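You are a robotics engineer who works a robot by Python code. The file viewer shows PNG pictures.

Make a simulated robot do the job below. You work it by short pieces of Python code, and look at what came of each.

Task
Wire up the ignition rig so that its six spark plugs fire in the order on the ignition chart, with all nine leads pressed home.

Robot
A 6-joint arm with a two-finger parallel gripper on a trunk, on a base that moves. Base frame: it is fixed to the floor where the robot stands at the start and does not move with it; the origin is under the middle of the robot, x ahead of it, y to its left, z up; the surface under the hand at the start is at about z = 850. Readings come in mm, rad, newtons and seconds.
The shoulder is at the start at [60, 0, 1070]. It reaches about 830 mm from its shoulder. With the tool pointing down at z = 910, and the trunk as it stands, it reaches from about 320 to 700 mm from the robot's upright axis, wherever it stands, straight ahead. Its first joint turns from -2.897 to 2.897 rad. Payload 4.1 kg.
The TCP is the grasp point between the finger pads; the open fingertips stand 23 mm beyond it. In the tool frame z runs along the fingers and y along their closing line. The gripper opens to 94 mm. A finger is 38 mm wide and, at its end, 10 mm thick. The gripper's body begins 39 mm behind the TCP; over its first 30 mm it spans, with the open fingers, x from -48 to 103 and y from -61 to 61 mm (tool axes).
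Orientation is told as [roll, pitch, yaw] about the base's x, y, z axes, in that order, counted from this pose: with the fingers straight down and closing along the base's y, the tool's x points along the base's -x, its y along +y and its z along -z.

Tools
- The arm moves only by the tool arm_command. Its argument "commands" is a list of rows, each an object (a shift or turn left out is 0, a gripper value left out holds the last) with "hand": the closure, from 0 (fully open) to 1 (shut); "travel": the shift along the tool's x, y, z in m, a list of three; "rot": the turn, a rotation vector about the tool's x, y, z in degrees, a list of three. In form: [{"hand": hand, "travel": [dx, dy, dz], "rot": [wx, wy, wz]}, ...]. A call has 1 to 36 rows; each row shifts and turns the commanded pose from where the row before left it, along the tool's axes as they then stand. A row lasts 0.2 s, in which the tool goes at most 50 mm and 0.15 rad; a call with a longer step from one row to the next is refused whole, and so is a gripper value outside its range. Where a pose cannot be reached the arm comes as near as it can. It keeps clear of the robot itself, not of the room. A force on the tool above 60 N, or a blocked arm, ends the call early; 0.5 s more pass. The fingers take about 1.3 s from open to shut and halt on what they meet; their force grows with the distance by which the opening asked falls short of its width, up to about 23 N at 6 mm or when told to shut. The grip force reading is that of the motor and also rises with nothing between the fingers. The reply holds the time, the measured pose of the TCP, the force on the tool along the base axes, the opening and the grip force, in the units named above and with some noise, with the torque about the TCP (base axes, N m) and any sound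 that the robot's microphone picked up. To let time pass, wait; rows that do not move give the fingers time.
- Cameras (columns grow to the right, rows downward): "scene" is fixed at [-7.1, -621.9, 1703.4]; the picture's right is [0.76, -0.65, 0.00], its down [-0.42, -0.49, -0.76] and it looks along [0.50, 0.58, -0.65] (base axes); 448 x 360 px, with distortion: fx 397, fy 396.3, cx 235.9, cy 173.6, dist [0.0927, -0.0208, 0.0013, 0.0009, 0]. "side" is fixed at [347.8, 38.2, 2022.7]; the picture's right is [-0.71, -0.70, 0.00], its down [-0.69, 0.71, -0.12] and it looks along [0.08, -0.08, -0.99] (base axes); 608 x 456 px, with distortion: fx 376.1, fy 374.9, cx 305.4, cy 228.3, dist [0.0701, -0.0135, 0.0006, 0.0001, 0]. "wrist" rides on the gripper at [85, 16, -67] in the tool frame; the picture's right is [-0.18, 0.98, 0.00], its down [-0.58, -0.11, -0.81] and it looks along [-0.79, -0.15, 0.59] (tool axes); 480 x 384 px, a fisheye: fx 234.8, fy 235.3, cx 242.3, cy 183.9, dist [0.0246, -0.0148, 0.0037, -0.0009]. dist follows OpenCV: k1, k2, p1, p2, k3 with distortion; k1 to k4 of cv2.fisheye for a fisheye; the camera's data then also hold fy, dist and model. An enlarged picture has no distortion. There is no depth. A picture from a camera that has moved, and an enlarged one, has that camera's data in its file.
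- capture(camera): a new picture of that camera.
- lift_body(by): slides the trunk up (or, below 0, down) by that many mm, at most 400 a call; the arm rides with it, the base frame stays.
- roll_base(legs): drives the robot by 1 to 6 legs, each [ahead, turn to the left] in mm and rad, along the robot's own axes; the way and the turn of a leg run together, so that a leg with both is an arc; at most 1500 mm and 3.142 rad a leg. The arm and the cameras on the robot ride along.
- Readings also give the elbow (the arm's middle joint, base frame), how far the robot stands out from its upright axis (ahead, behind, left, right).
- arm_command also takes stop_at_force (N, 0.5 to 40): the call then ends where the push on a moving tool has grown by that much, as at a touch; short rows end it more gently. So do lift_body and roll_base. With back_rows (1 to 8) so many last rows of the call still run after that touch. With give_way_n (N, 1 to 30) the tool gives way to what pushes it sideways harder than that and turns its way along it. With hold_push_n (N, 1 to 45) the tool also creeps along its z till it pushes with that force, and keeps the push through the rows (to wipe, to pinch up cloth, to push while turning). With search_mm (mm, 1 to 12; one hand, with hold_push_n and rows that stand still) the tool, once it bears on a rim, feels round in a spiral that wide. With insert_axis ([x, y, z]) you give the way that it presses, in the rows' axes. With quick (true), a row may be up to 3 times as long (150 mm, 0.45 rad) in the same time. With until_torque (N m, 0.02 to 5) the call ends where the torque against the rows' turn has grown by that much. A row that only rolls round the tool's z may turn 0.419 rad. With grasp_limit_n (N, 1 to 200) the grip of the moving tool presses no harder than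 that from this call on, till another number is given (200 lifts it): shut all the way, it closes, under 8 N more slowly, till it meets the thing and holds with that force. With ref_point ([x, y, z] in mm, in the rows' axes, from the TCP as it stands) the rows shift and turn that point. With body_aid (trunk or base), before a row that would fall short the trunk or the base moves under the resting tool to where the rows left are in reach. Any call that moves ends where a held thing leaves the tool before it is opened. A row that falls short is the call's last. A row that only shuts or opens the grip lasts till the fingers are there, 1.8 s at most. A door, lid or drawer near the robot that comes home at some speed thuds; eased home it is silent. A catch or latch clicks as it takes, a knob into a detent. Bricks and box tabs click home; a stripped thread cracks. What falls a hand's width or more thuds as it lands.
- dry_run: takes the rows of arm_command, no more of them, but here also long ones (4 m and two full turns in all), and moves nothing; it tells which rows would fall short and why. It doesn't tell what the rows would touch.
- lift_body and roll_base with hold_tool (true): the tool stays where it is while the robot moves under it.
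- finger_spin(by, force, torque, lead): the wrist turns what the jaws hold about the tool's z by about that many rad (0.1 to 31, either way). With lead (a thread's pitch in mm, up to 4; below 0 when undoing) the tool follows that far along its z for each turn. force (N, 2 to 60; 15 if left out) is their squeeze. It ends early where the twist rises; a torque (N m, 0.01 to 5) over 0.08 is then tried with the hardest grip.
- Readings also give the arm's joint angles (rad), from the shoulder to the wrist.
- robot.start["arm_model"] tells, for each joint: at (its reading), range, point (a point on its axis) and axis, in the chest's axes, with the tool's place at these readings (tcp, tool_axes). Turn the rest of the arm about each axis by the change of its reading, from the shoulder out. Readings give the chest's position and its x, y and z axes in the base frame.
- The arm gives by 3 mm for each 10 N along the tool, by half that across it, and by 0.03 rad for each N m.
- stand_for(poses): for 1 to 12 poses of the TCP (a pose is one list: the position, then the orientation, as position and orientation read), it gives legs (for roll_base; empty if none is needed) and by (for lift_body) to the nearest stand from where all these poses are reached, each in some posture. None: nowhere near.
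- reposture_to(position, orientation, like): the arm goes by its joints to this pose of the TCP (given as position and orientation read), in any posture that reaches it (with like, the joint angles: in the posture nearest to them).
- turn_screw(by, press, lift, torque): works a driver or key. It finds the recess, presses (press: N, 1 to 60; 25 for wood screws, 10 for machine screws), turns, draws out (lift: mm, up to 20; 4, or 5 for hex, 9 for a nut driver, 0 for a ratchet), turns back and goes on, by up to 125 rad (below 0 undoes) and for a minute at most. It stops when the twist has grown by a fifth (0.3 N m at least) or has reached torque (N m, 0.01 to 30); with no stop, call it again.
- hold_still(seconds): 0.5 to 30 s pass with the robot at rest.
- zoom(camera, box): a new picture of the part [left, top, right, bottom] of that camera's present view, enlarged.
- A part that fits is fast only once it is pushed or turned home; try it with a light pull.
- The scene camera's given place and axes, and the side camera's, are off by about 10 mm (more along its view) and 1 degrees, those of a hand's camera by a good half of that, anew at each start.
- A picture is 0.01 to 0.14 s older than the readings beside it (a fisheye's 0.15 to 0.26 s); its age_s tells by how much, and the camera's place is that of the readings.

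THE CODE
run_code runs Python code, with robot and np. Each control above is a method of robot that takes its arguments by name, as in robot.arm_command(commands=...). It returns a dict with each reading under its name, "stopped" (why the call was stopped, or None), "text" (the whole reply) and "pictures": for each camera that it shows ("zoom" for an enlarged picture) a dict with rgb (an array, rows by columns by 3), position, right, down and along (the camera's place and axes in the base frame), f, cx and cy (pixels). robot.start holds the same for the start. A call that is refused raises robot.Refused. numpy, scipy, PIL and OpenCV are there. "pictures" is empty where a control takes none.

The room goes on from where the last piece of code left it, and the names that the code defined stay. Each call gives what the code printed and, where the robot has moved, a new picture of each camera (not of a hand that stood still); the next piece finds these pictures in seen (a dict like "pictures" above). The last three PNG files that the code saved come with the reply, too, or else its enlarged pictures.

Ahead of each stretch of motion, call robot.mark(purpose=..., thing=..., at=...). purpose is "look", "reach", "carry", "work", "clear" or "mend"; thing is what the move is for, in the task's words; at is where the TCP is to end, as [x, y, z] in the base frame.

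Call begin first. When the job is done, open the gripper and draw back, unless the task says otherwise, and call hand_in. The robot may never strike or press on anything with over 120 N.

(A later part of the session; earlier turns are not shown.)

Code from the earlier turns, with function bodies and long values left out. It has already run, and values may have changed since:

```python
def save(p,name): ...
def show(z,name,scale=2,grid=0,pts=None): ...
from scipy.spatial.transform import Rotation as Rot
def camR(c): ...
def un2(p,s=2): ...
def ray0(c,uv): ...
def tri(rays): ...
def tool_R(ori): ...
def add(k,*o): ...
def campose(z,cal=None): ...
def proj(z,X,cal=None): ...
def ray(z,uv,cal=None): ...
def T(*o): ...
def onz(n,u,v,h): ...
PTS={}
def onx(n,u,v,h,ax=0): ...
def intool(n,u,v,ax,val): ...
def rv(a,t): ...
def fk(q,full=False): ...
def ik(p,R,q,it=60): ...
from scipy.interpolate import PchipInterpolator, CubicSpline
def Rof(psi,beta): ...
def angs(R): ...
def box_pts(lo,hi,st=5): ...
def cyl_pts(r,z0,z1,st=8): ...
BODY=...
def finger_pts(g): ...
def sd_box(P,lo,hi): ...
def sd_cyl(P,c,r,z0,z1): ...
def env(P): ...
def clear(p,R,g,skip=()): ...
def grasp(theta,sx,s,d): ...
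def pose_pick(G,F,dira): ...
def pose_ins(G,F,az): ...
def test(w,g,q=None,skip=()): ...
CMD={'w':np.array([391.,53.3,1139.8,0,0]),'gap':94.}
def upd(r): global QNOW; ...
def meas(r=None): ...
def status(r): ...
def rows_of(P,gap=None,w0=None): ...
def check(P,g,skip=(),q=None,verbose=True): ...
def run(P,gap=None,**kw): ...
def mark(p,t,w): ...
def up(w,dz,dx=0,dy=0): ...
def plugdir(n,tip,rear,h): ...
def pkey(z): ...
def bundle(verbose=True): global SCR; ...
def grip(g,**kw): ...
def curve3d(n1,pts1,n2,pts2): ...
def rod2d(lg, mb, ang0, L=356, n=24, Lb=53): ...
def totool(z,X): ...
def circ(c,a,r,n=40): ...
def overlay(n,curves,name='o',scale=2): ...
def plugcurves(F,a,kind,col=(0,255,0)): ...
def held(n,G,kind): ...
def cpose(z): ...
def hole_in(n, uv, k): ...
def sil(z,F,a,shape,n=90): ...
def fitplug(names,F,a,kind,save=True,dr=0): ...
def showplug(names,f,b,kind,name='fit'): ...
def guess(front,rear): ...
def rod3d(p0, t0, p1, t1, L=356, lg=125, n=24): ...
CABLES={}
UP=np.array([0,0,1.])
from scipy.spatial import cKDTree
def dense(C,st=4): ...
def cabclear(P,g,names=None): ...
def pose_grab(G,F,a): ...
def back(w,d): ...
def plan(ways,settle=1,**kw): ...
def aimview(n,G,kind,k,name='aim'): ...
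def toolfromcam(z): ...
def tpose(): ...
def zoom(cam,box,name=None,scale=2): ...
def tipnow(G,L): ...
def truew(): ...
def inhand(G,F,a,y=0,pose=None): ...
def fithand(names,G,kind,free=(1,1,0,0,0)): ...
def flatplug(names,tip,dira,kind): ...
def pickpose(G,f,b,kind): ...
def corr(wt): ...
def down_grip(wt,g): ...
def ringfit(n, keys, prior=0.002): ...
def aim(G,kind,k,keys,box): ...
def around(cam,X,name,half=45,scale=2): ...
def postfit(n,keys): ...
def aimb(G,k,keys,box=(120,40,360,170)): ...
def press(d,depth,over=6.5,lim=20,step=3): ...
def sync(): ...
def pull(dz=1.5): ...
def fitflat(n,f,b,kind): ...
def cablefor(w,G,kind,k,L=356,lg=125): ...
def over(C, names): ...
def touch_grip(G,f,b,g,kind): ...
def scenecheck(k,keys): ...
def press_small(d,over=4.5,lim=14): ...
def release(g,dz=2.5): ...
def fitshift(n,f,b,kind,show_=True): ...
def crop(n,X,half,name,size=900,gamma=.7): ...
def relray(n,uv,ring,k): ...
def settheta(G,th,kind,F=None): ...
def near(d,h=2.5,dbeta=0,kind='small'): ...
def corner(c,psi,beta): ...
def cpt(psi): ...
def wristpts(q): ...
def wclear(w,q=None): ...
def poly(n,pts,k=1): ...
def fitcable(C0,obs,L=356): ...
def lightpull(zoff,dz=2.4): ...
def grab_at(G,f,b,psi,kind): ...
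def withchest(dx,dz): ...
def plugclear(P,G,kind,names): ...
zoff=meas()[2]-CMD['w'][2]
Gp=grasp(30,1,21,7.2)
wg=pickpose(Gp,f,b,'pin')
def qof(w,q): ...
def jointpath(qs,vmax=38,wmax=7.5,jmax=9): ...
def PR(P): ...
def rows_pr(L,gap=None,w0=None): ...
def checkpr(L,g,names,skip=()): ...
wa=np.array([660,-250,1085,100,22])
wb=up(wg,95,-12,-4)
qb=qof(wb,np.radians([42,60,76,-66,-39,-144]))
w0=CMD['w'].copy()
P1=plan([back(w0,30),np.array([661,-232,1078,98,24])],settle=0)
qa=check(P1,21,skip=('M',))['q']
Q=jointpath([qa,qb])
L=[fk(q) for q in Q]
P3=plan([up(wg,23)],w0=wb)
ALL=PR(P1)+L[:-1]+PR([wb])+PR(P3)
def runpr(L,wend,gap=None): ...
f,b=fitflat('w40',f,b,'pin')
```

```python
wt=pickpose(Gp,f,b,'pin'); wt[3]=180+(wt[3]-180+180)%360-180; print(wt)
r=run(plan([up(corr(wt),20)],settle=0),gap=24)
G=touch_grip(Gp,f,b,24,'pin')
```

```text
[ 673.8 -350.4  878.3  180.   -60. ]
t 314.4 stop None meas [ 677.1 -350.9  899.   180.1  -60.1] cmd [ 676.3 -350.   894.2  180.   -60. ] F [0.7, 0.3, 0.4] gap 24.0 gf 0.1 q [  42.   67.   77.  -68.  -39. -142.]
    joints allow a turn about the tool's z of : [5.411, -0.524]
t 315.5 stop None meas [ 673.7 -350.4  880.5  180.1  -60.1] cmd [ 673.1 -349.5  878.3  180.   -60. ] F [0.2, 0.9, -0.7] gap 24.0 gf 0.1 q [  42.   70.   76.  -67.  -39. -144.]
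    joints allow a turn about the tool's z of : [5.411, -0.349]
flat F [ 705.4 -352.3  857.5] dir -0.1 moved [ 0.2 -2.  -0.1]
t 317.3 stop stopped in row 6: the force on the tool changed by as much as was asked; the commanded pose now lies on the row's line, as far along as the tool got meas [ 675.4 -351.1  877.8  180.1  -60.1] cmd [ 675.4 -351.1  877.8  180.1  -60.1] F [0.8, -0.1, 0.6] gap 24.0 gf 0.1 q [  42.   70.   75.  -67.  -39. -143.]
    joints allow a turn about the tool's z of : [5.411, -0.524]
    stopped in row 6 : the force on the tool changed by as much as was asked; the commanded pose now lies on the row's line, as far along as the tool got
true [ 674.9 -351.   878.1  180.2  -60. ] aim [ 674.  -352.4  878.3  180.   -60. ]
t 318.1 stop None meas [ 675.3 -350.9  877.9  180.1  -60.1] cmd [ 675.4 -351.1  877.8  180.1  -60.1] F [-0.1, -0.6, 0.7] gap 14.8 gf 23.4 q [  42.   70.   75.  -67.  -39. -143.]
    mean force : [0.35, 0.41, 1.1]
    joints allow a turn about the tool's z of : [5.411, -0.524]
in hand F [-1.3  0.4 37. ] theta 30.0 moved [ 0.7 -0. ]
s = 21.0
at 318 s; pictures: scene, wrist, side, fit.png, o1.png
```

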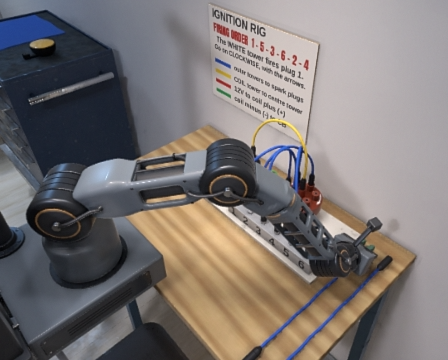

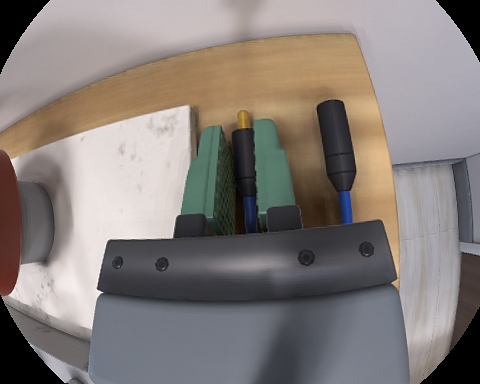

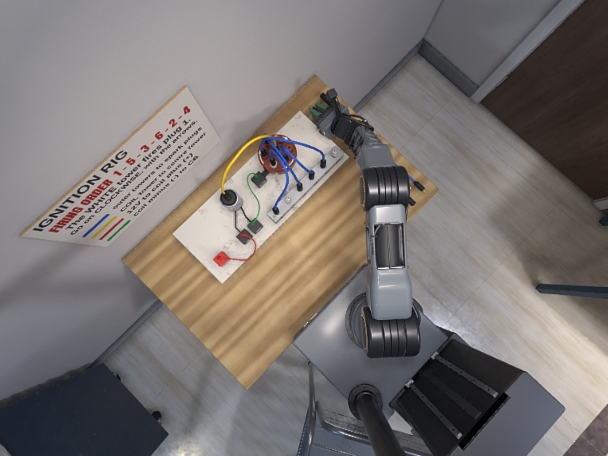

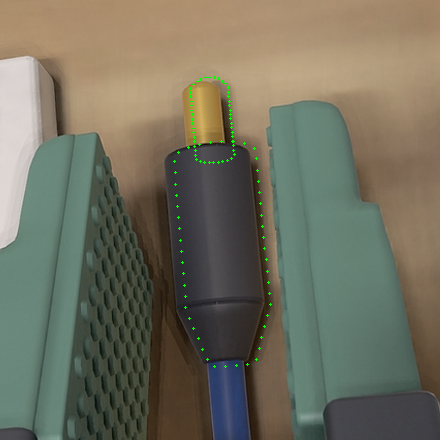

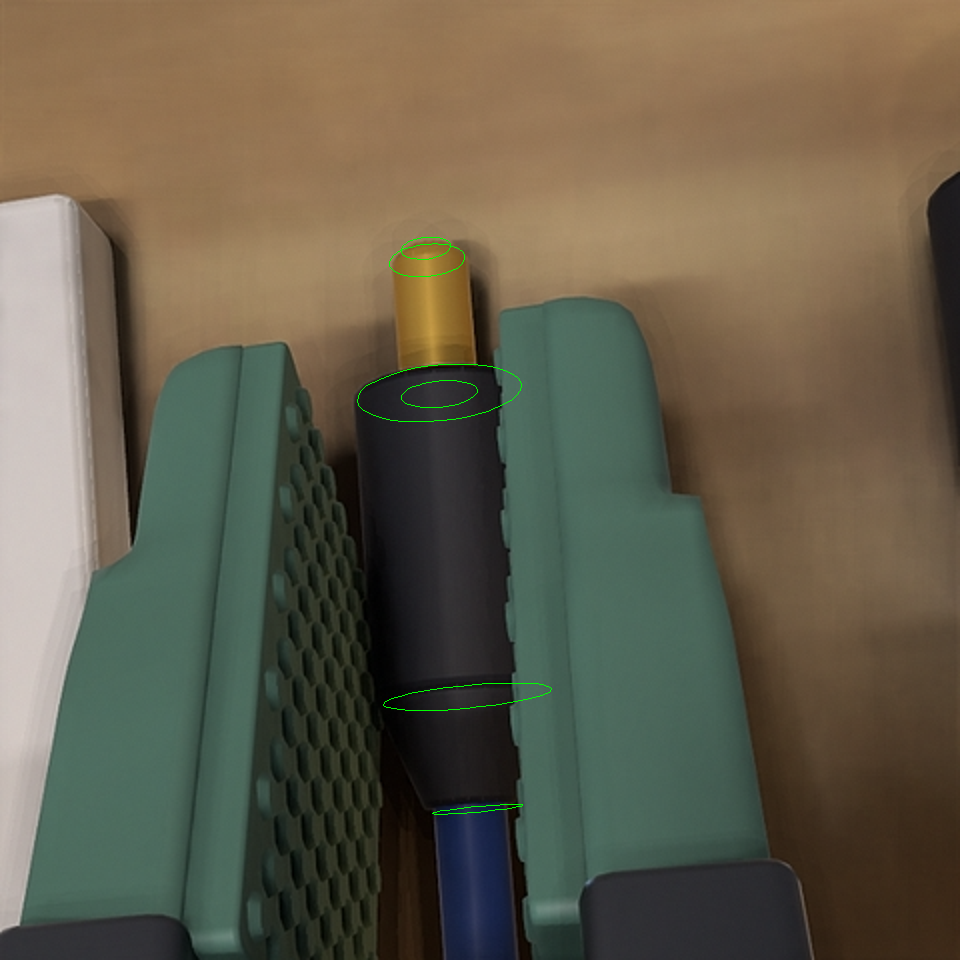

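```python
G=fithand(['wh'],G,'pin',free=(1,1,0,0,1)); print(np.degrees(G['a'][1]))
sync(); w0=CMD['w'].copy()
wi=pose_ins(G,PTS['D']+UP*(14+8),286); print(wi)
wb=up(w0,75,-4,0); wa=np.array([655,-268,1035,108,27])
P1=plan([wb],settle=0); qb=check(P1,15)['q']
qa=qof(wa,np.radians([30,60,55,20,85,-140])); qm=(qa+qb)/2; qm[0]-=np.radians(5.5); qm[1]-=np.radians(1)
Q=jointpath([qb,qm,qa],vmax=32,wmax=6.5); L=[fk(q) for q in Q]; print(np.degrees(Q[:,4]).round().tolist(),np.degrees(qa).round())
checkpr(L,15,['A','B','E','Y']); print([ (L[i][0]+L[i][1]@(G['F']+14*G['a'])).round().tolist() for i in range(0,len(L),3)])
CA=np.vstack([dense(CABLES[k]) for k in 'ABE']); print('wrist-cable',[int(cKDTree(wristpts(q)).query(CA)[0].min()) for q in Q])
P3=plan([up(wi,10,1,-6),wi],w0=wa,vmax=25); check(P3,15,q=qa); cabclear(P3,15,['A','Y','E'])
print(robot.dry_run(commands=rows_pr(PR(P1)+L[:-1]+PR([wa])+PR(P3)))['text'],len(P1)+len(L)+len(P3))
print(test(pose_ins(G,PTS['D'],286),21,qa,skip=('D',)))
```

```text
in hand F [-1.2  0.3 37. ] theta 30.0 moved [-0.5  0.   0.4]
1.2546403258475785
[ 645.8 -206.3 1011.3  106.    30. ]
rows 4 ikerr 0.000 limit margin [121.  50.  64.  93.  76.  29.] max dq 4 min|q6| 38 qend [  43.   59.   83.  -71.  -38. -138.] clear [(12.8, 'finger', 'table', 0), (30.4, 'body', 'P6', 1), (40.8, 'body', 'P6', 2)]
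[-31.0, -24.0, -16.0, -9.0, -2.0, 6.0, 13.0, 20.0, 27.0, 34.0, 40.0, 47.0, 54.0, 61.0, 68.0, 75.0, 81.0, 88.0, 95.0, 101.0] [  32.   73.   26.   17.  101. -140.]
[ 685. -366.  956.] z [ 0.8 -0.1 -0.5] [(61.4, 'finger', 'wall')] cab 79
[ 698. -378.  960.] z [ 0.8 -0.2 -0.6] [(47.7, 'finger', 'wall')] cab 80
[ 707. -389.  964.] z [ 0.8 -0.3 -0.6] [(37.0, 'finger', 'wall')] cab 84
[ 714. -396.  967.] z [ 0.7 -0.4 -0.6] [(29.7, 'finger', 'wall')] cab 89
[ 718. -402.  969.] z [ 0.7 -0.4 -0.6] [(25.7, 'finger', 'wall')] cab 94
[ 719. -405.  971.] z [ 0.6 -0.5 -0.7] [(24.9, 'finger', 'wall')] cab 98
[ 717. -407.  972.] z [ 0.5 -0.5 -0.7] [(27.0, 'finger', 'wall')] cab 102
[ 714. -406.  972.] z [ 0.4 -0.5 -0.8] [(28.4, 'body', 'wall')] cab 105
[ 708. -405.  972.] z [ 0.3 -0.5 -0.8] [(28.8, 'body', 'wall')] cab 108
[ 701. -402.  972.] z [ 0.3 -0.5 -0.8] [(31.4, 'body', 'wall')] cab 111
[ 694. -397.  972.] z [ 0.2 -0.4 -0.9] [(34.6, 'body', 'wall')] cab 113
[ 688. -389.  973.] z [ 0.2 -0.3 -0.9] [(38.0, 'body', 'wall')] cab 116
[ 682. -378.  975.] z [ 0.1 -0.3 -1. ] [(41.1, 'body', 'wall')] cab 119
[ 678. -365.  978.] z [ 0.1 -0.2 -1. ] [(44.1, 'body', 'wall')] cab 122
[ 674. -350.  983.] z [ 0.  -0.1 -1. ] [(46.7, 'body', 'wall')] cab 116
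[ 670. -334.  989.] z [-0.  0. -1.] [(47.8, 'body', 'wall')] cab 110
[ 667. -317.  998.] z [-0.1  0.1 -1. ] [(48.2, 'body', 'wall')] cab 101
[ 663. -300. 1008.] z [-0.1  0.2 -1. ] [(48.9, 'body', 'wall')] cab 91
[ 659. -283. 1021.] z [-0.1  0.3 -0.9] [(50.0, 'body', 'wall')] cab 82
[ 655. -268. 1035.] z [-0.1  0.4 -0.9] [(51.5, 'body', 'wall')] cab 72
[[730.0, -371.0, 936.0], [752.0, -416.0, 942.0], [745.0, -434.0, 941.0], [717.0, -429.0, 934.0], [689.0, -397.0, 930.0], [670.0, -338.0, 940.0], [655.0, -272.0, 973.0]]
wrist-cable [73, 70, 69, 69, 70, 72, 76, 80, 86, 92, 98, 105, 111, 117, 124, 123, 119, 116, 115, 116]
rows 6 ikerr 0.000 limit margin [132.  48.  30. 143.  16.  32.] max dq 8 min|q6| 87 qend [  29.   61.   54.   21.   87. -140.] clear [(13.0, 'finger', 'M', 4), (13.0, 'finger', 'M', 5), (16.7, 'finger', 'M', 3)]
E [79, 63, 41, 28, 24, 24]
A [66, 53, 34, 28, 29, 29]
Y [69, 54, 31, 19, 17, 17]
every row is in reach 30
([29, 63, 53, 21, 85, -140], np.float64(0.0), [(8.9, 'finger', 'C'), (11.8, 'finger', 'M'), (19.0, 'finger', 'cap'), (21.1, 'finger', 'E')])
at 322 s; pictures: scene, wrist, side
```

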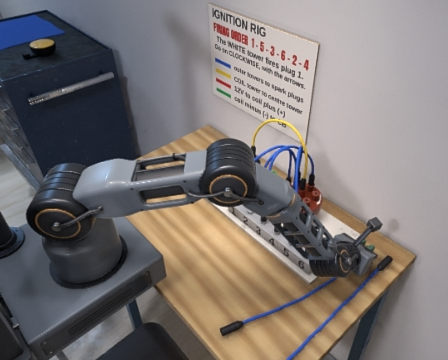

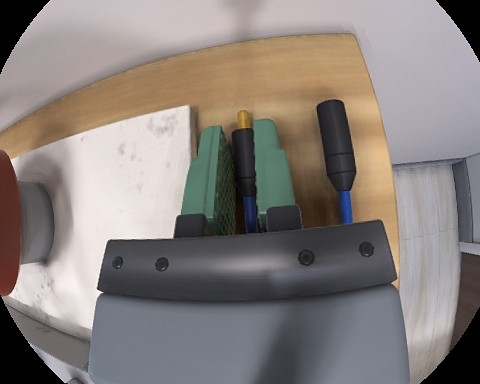

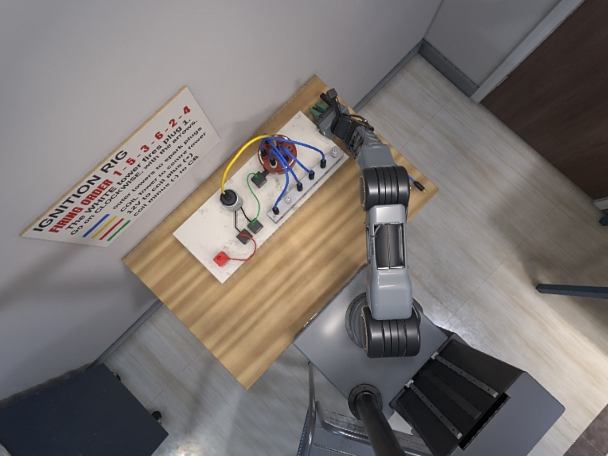

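```python
zoom('scene',[190,220,420,360],'s57',2); around('side',(350,-330,860),'d57',150,1.6)
r=robot.capture(camera='scene'); print(r['text'][:300])
```

```text
taken
at 325 s; pictures: s57.png, d57.png
```

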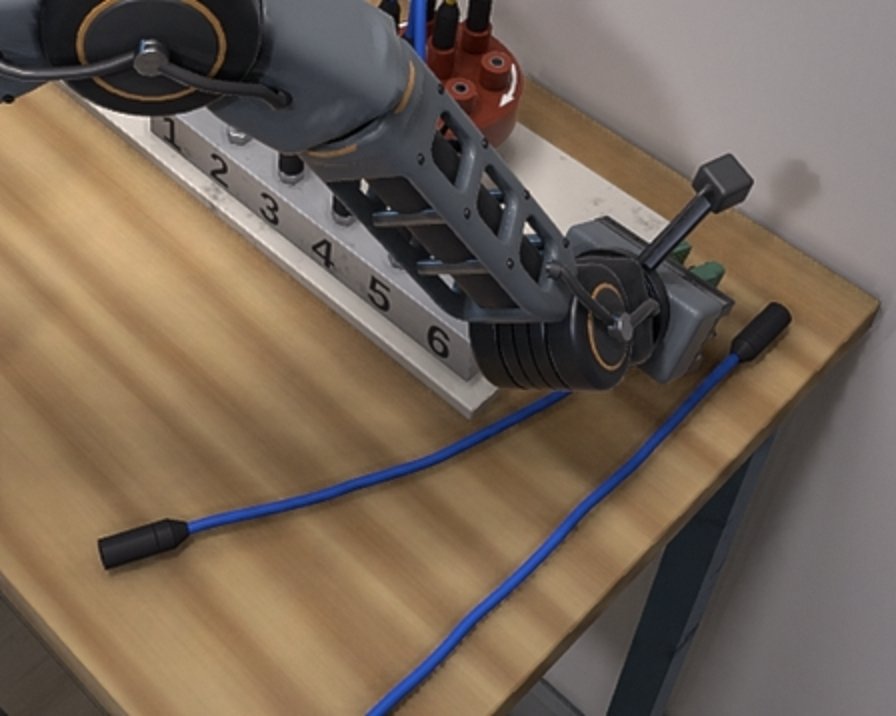

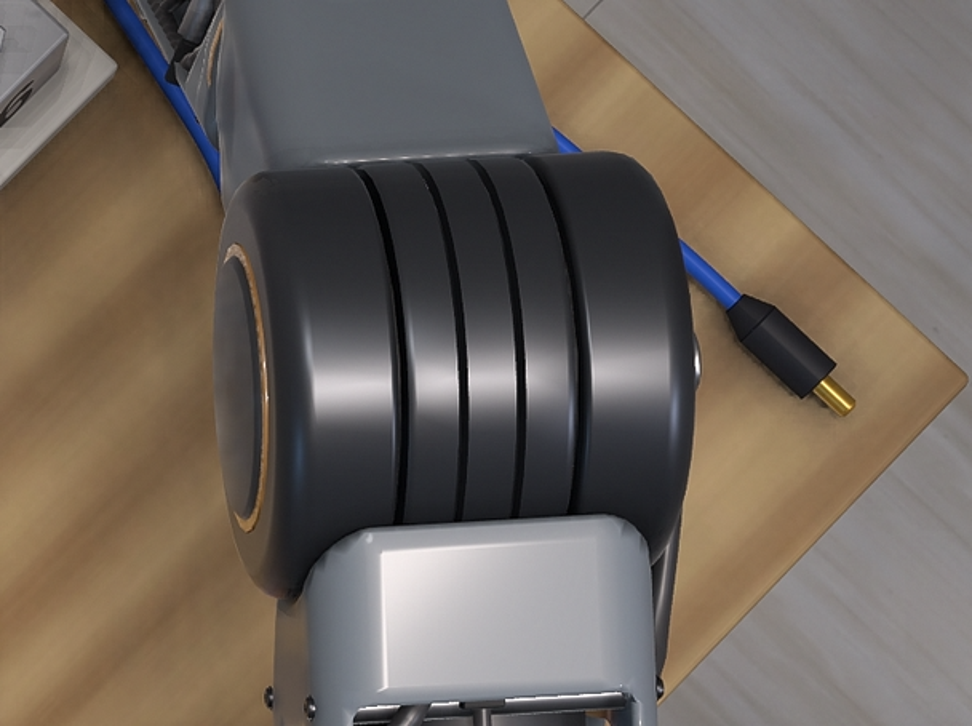

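```python
qm=(qa+qb)/2; qm[0]-=np.radians(4); qm[1]-=np.radians(5.5); qm[2]+=np.radians(7)
Q=jointpath([qb,qm,qa],vmax=32,wmax=6.5); L=[fk(q) for q in Q]; print(np.degrees(Q[:,4]).round().tolist())
tips=np.array([(p+R@(G['F']+14*G['a'])) for p,R in L]); print(tips.round()[::2].tolist())
ALL=PR(P1)+L[:-1]+PR([wa]); t=robot.dry_run(commands=rows_pr(ALL))['text']; print(t)
if 'every row' in t and tips[:,0].max()<750 and tips[:,2].min()>915:
    mark('carry','blue lead for plug 2, plug to its tower',wi)
    r=runpr(ALL,wa)
    around('scene',(520,-270,950),'s50',170,2); around('side',(520,-270,950),'d50',170,1.6)
```

```text
[-31.0, -25.0, -18.0, -11.0, -4.0, 3.0, 10.0, 18.0, 25.0, 32.0, 39.0, 46.0, 53.0, 60.0, 67.0, 74.0, 81.0, 88.0, 94.0, 101.0]
[[723.0, -369.0, 932.0], [729.0, -401.0, 932.0], [726.0, -425.0, 933.0], [715.0, -437.0, 935.0], [699.0, -437.0, 938.0], [681.0, -426.0, 941.0], [668.0, -399.0, 942.0], [660.0, -362.0, 945.0], [656.0, -317.0, 955.0], [652.0, -273.0, 975.0]]
every row is in reach
t 330.7 stop None meas [ 654.2 -268.7 1033.1  108.    26.9] cmd [ 655. -268. 1035.  108.   27.] F [-0.1, -0.1, -1.2] gap 14.7 gf 22.9 q [  32.   73.   26.   17.  101. -140.]
    joints allow a turn about the tool's z of : [5.411, -0.524]
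at 331 s; pictures: scene, wrist, side, s50.png, d50.png
```

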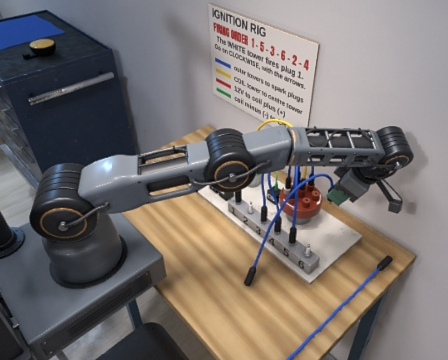

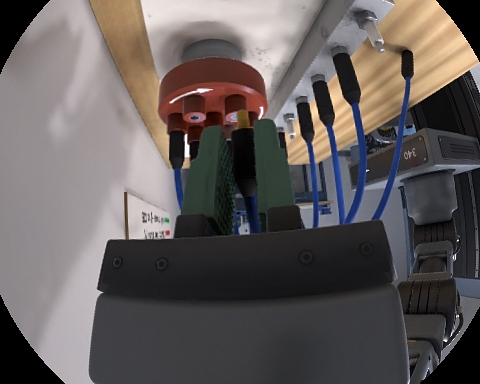

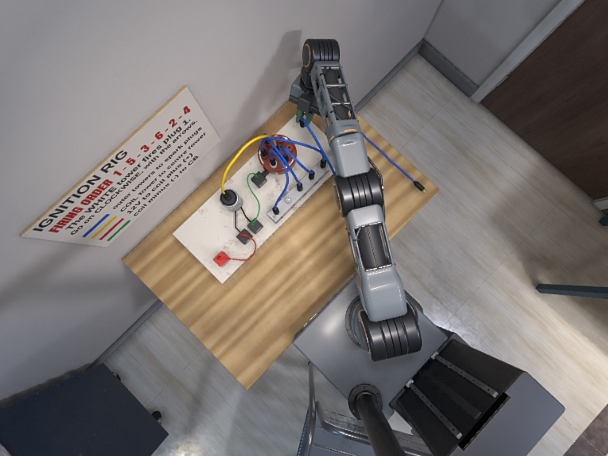

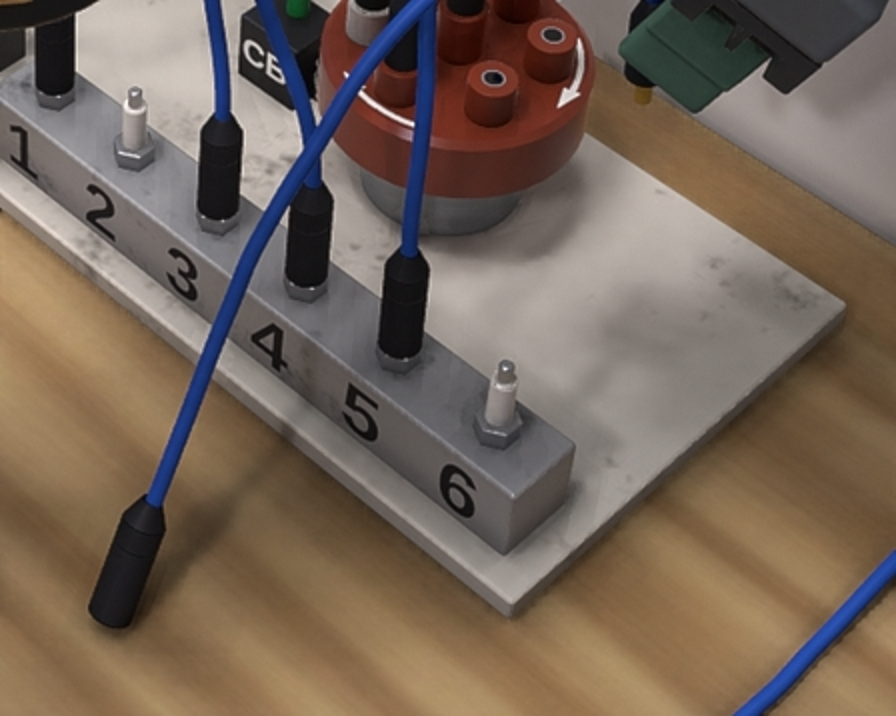

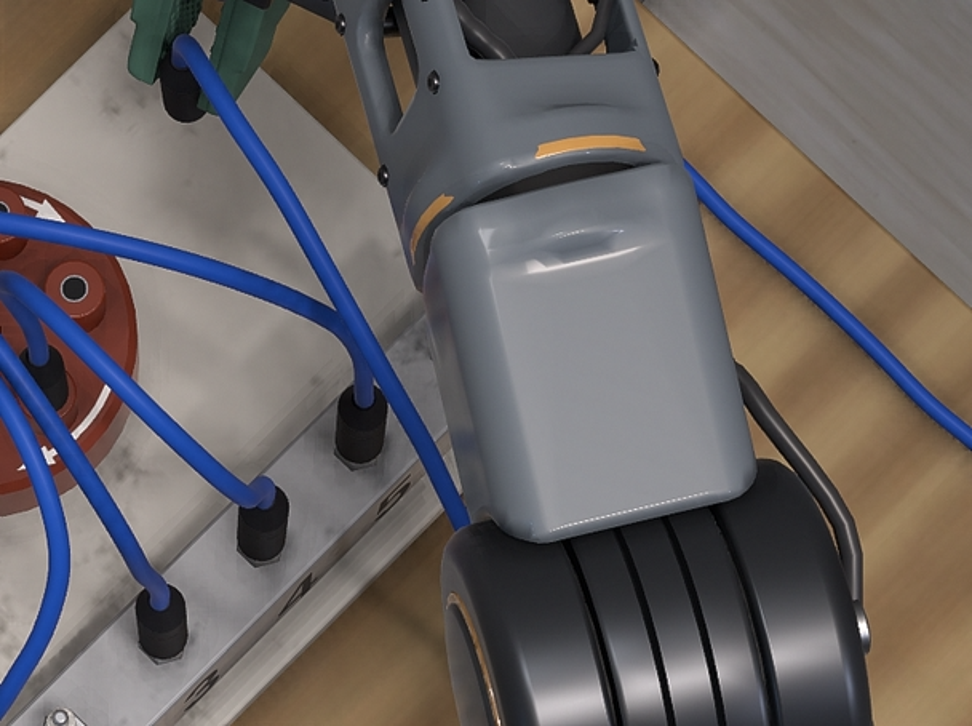

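```python
sync()
r=run(plan([up(wi,10,1,-6),wi],vmax=25))
d=aim(G,'pin','D',['C'],[170,30,300,145])
around('scene',PTS['D']+[0,0,10],'s46',30,0); crop('s46',PTS['D']+[0,0,12],28,'k4'); around('scene',(540,-220,980),'s50',170,2)
```

```text
t 332.3 stop None meas [ 647.8 -205.1 1014.4  105.5   30. ] cmd [ 645.8 -206.3 1011.3  106.    30. ] F [-0.3, 0.3, -0.2] gap 14.7 gf 23.0 q [  28.   61.   54.   21.   87. -139.]
    joints allow a turn about the tool's z of : [5.411, -0.524]
ring shift [ 1.   1.  -0.1] [1.  1.7]
offset [ 1.   0.3 -9.3] tilt [-1.3 -0.5]
at 332 s; pictures: scene, wrist, side, aim.png, k4.png, s50.png
```

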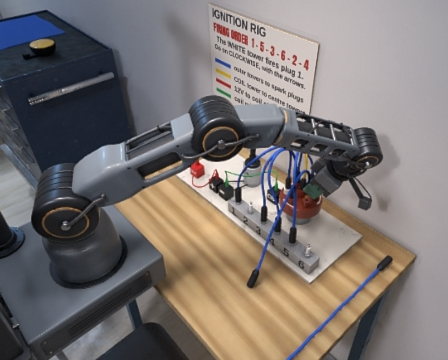

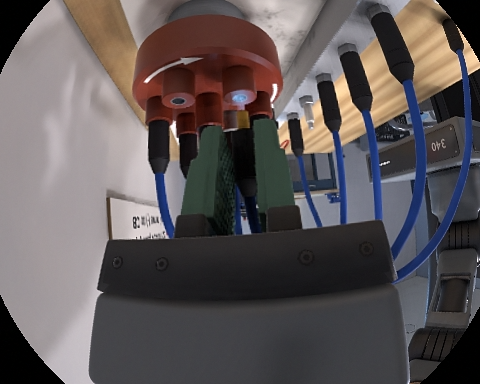

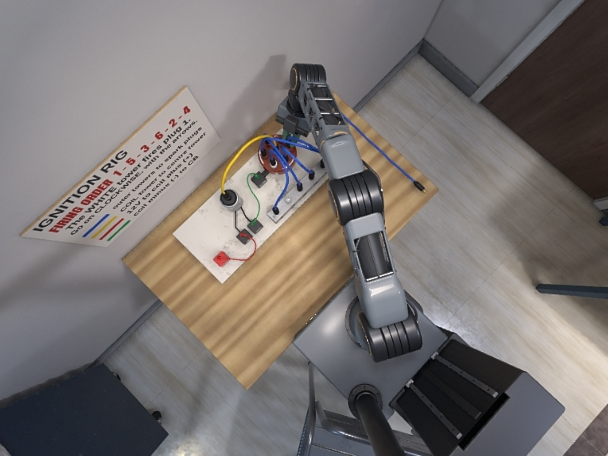

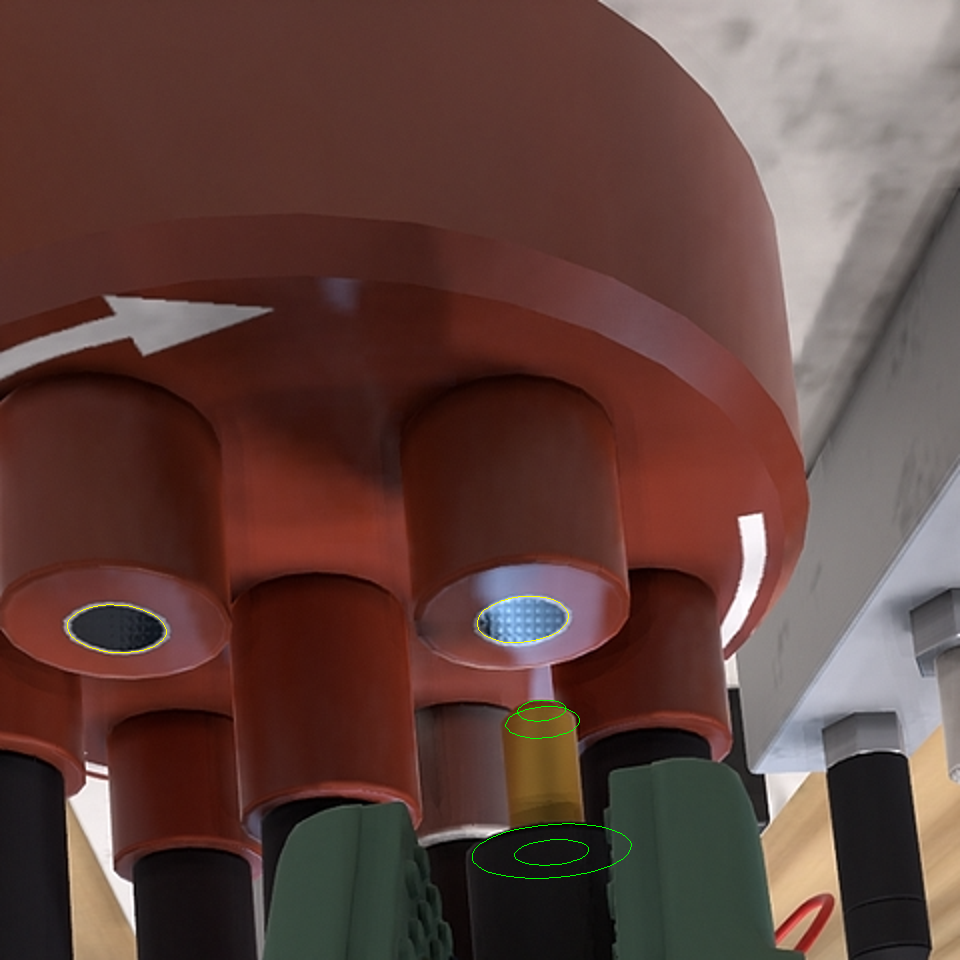

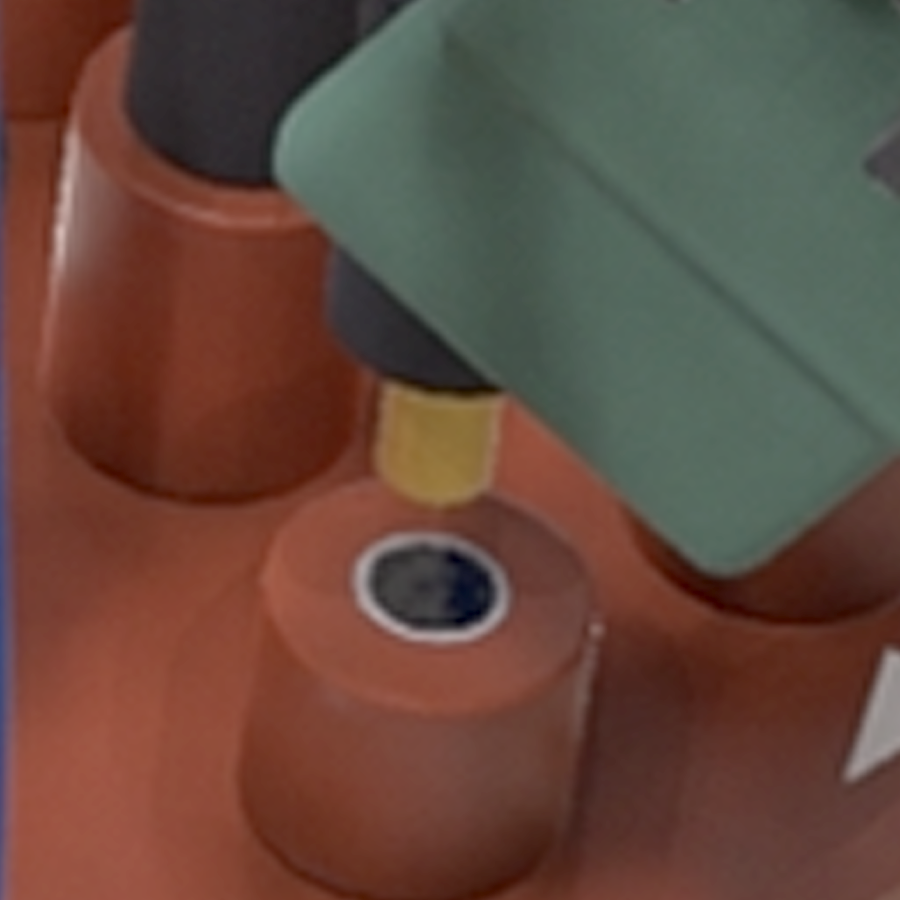

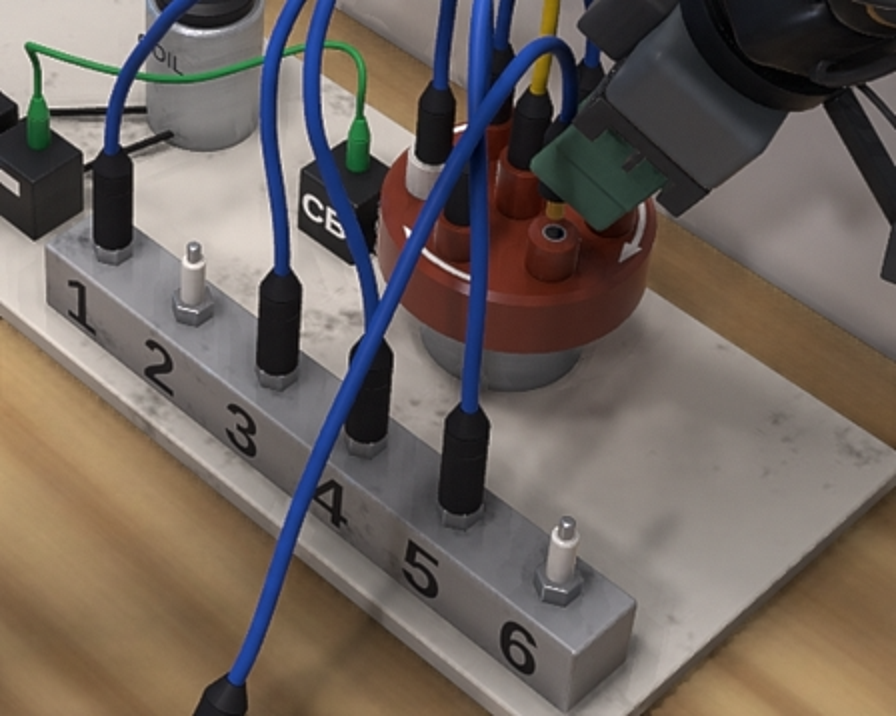

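```python
x,e=tri([relray('k4',(435,482),(432,587),'D'),relray('wa',(541,711),(523,620),'D')]); d2=PTS['D']-x; print(d2,e,d)
mark('work','blue lead for plug 2, press into its tower',up(CMD['w'],-23))
near((d+2*d2)/3,3.2,kind='pin')
d=aim(G,'pin','D',['C'],[170,30,300,145])
around('scene',PTS['D']+[0,0,10],'s46',30,0); crop('s46',PTS['D']+[0,0,12],28,'k4')
```

```text
[ 0.9 -0.3 -9.2] [np.float64(0.15809140221753068), np.float64(0.15809140221754042)] [ 1.   0.3 -9.3]
t 333.2 stop None meas [ 648.2 -205.8 1007.3  105.5   30. ] cmd [ 646.7 -206.5 1005.2  106.    30. ] F [0.1, -0.5, -0.7] gap 14.7 gf 23.1 q [  28.   62.   53.   21.   87. -139.]
    mean force : [0.34, -0.22, -0.39]
    joints allow a turn about the tool's z of : [5.411, -0.524]
ring shift [ 0.7  0.1 -1. ] [0.7 1.8]
offset [ 0.1  1.1 -4.2] tilt [-1.2 -0.5]
at 333 s; pictures: scene, wrist, side, aim.png, k4.png
```

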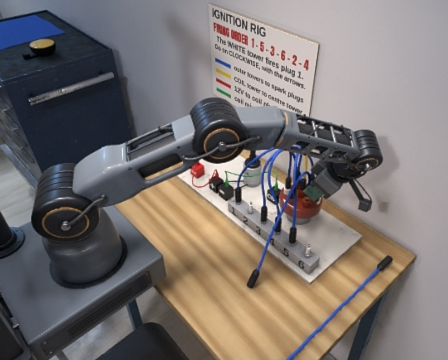

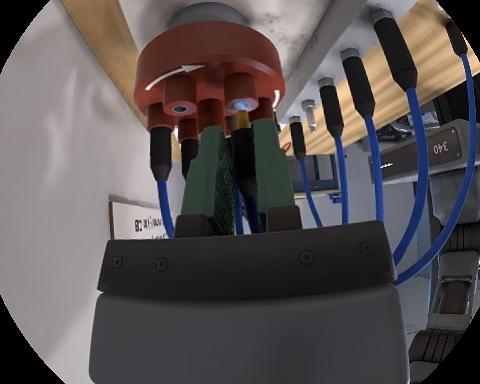

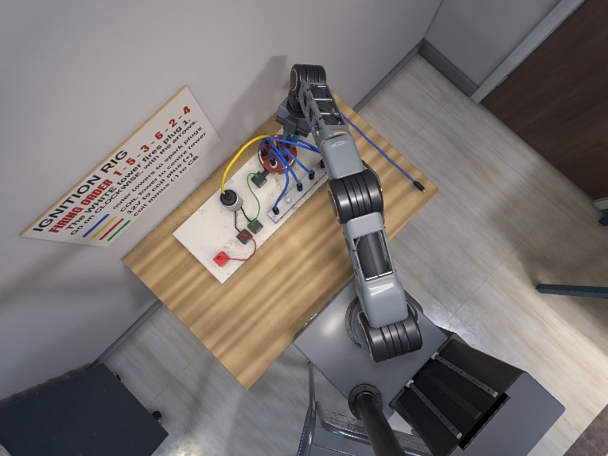

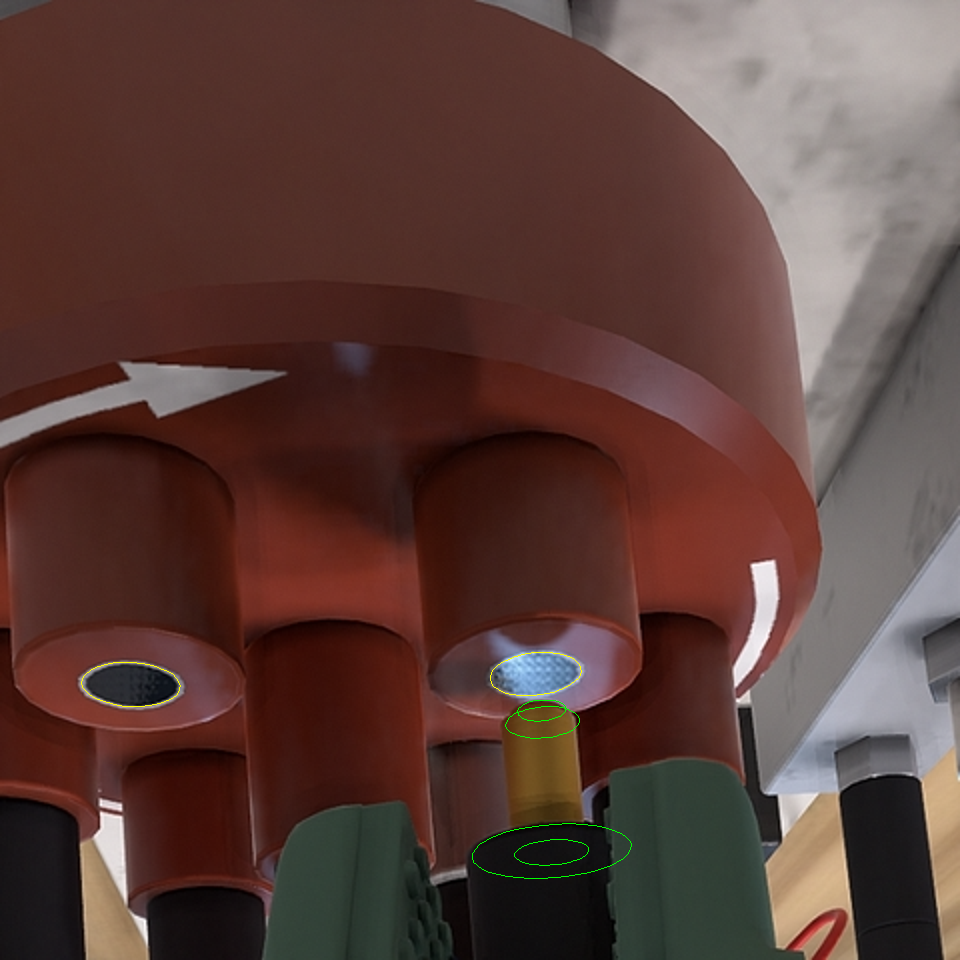

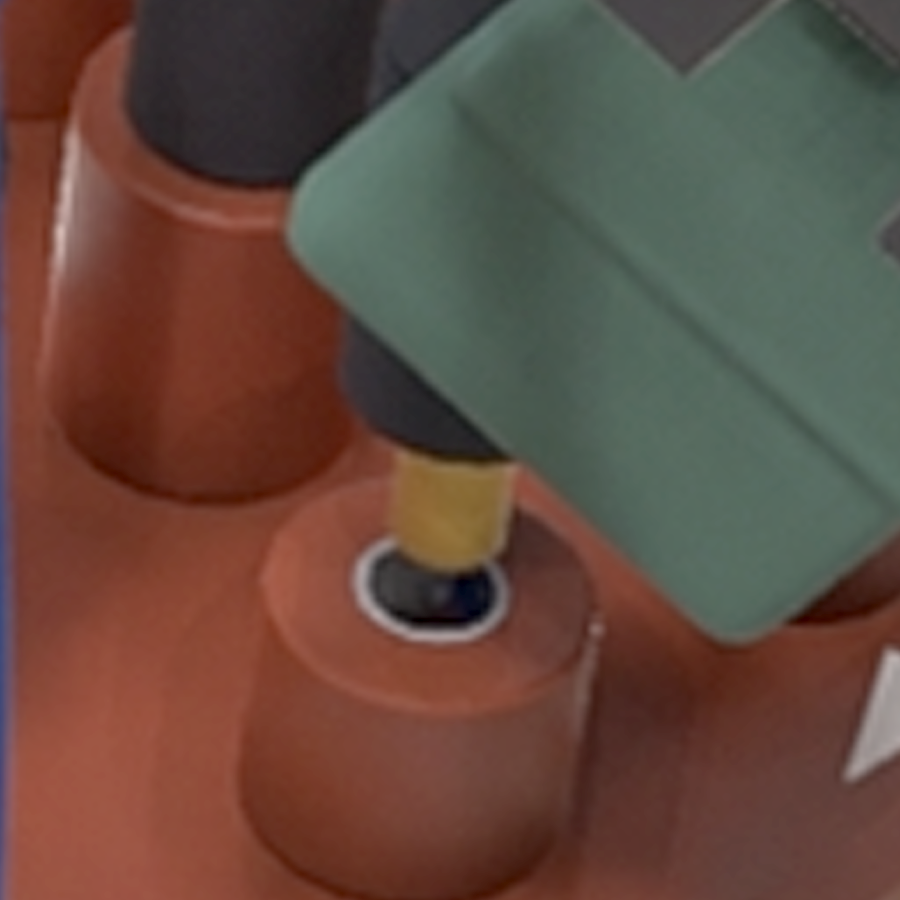

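```python
x,e=tri([relray('k4',(448,548),(432,587),'D'),relray('wa',(541,711),(536,674),'D')]); d2=PTS['D']-x; print(d2,e,d)
dd=((d+2*d2)/3-[.15,0,0])*[1,.85,1]
zoff=meas()[2]-CMD['w'][2]
r=press(dd,14,step=2.5)
if r.get('heard')=='snap': lightpull(zoff,3.2)
zoom('wrist',[170,60,300,175],'wa',2); around('scene',(410,-280,880),'s52',55,2); around('side',(420,-280,890),'d52',70,1.6)
```

```text
[ 0.1  0.8 -4.1] [np.float64(0.060261782389983885), np.float64(0.060261782389979326)] [ 0.1  1.1 -4.2]
t 335.8 stop None meas [ 647.4 -207.2  989.2  105.6   30.3] cmd [ 646.7 -205.7  980.6  106.    30. ] F [-1.9, -1.7, 12.7] gap 14.7 gf 23.1 q [  29.   64.   52.   21.   86. -140.]
    mean force : [-1.92, -1.09, 14.58]
    joints allow a turn about the tool's z of : [5.411, -0.524]
    heard : snap
went 18.1 of 18.1
t 336.7 stop None meas [ 647.5 -206.7  989.5  105.6   29.7] cmd [ 646.7 -205.7  990.3  106.    30. ] F [-0.7, -1.7, -7.2] gap 14.7 gf 22.4 q [  28.   63.   53.   21.   85. -140.]
    mean force : [-1.46, -1.66, -6.39]
    joints allow a turn about the tool's z of : [5.411, -0.524]
rose 0.7
at 337 s; pictures: scene, wrist, side, wa.png, s52.png, d52.png
```

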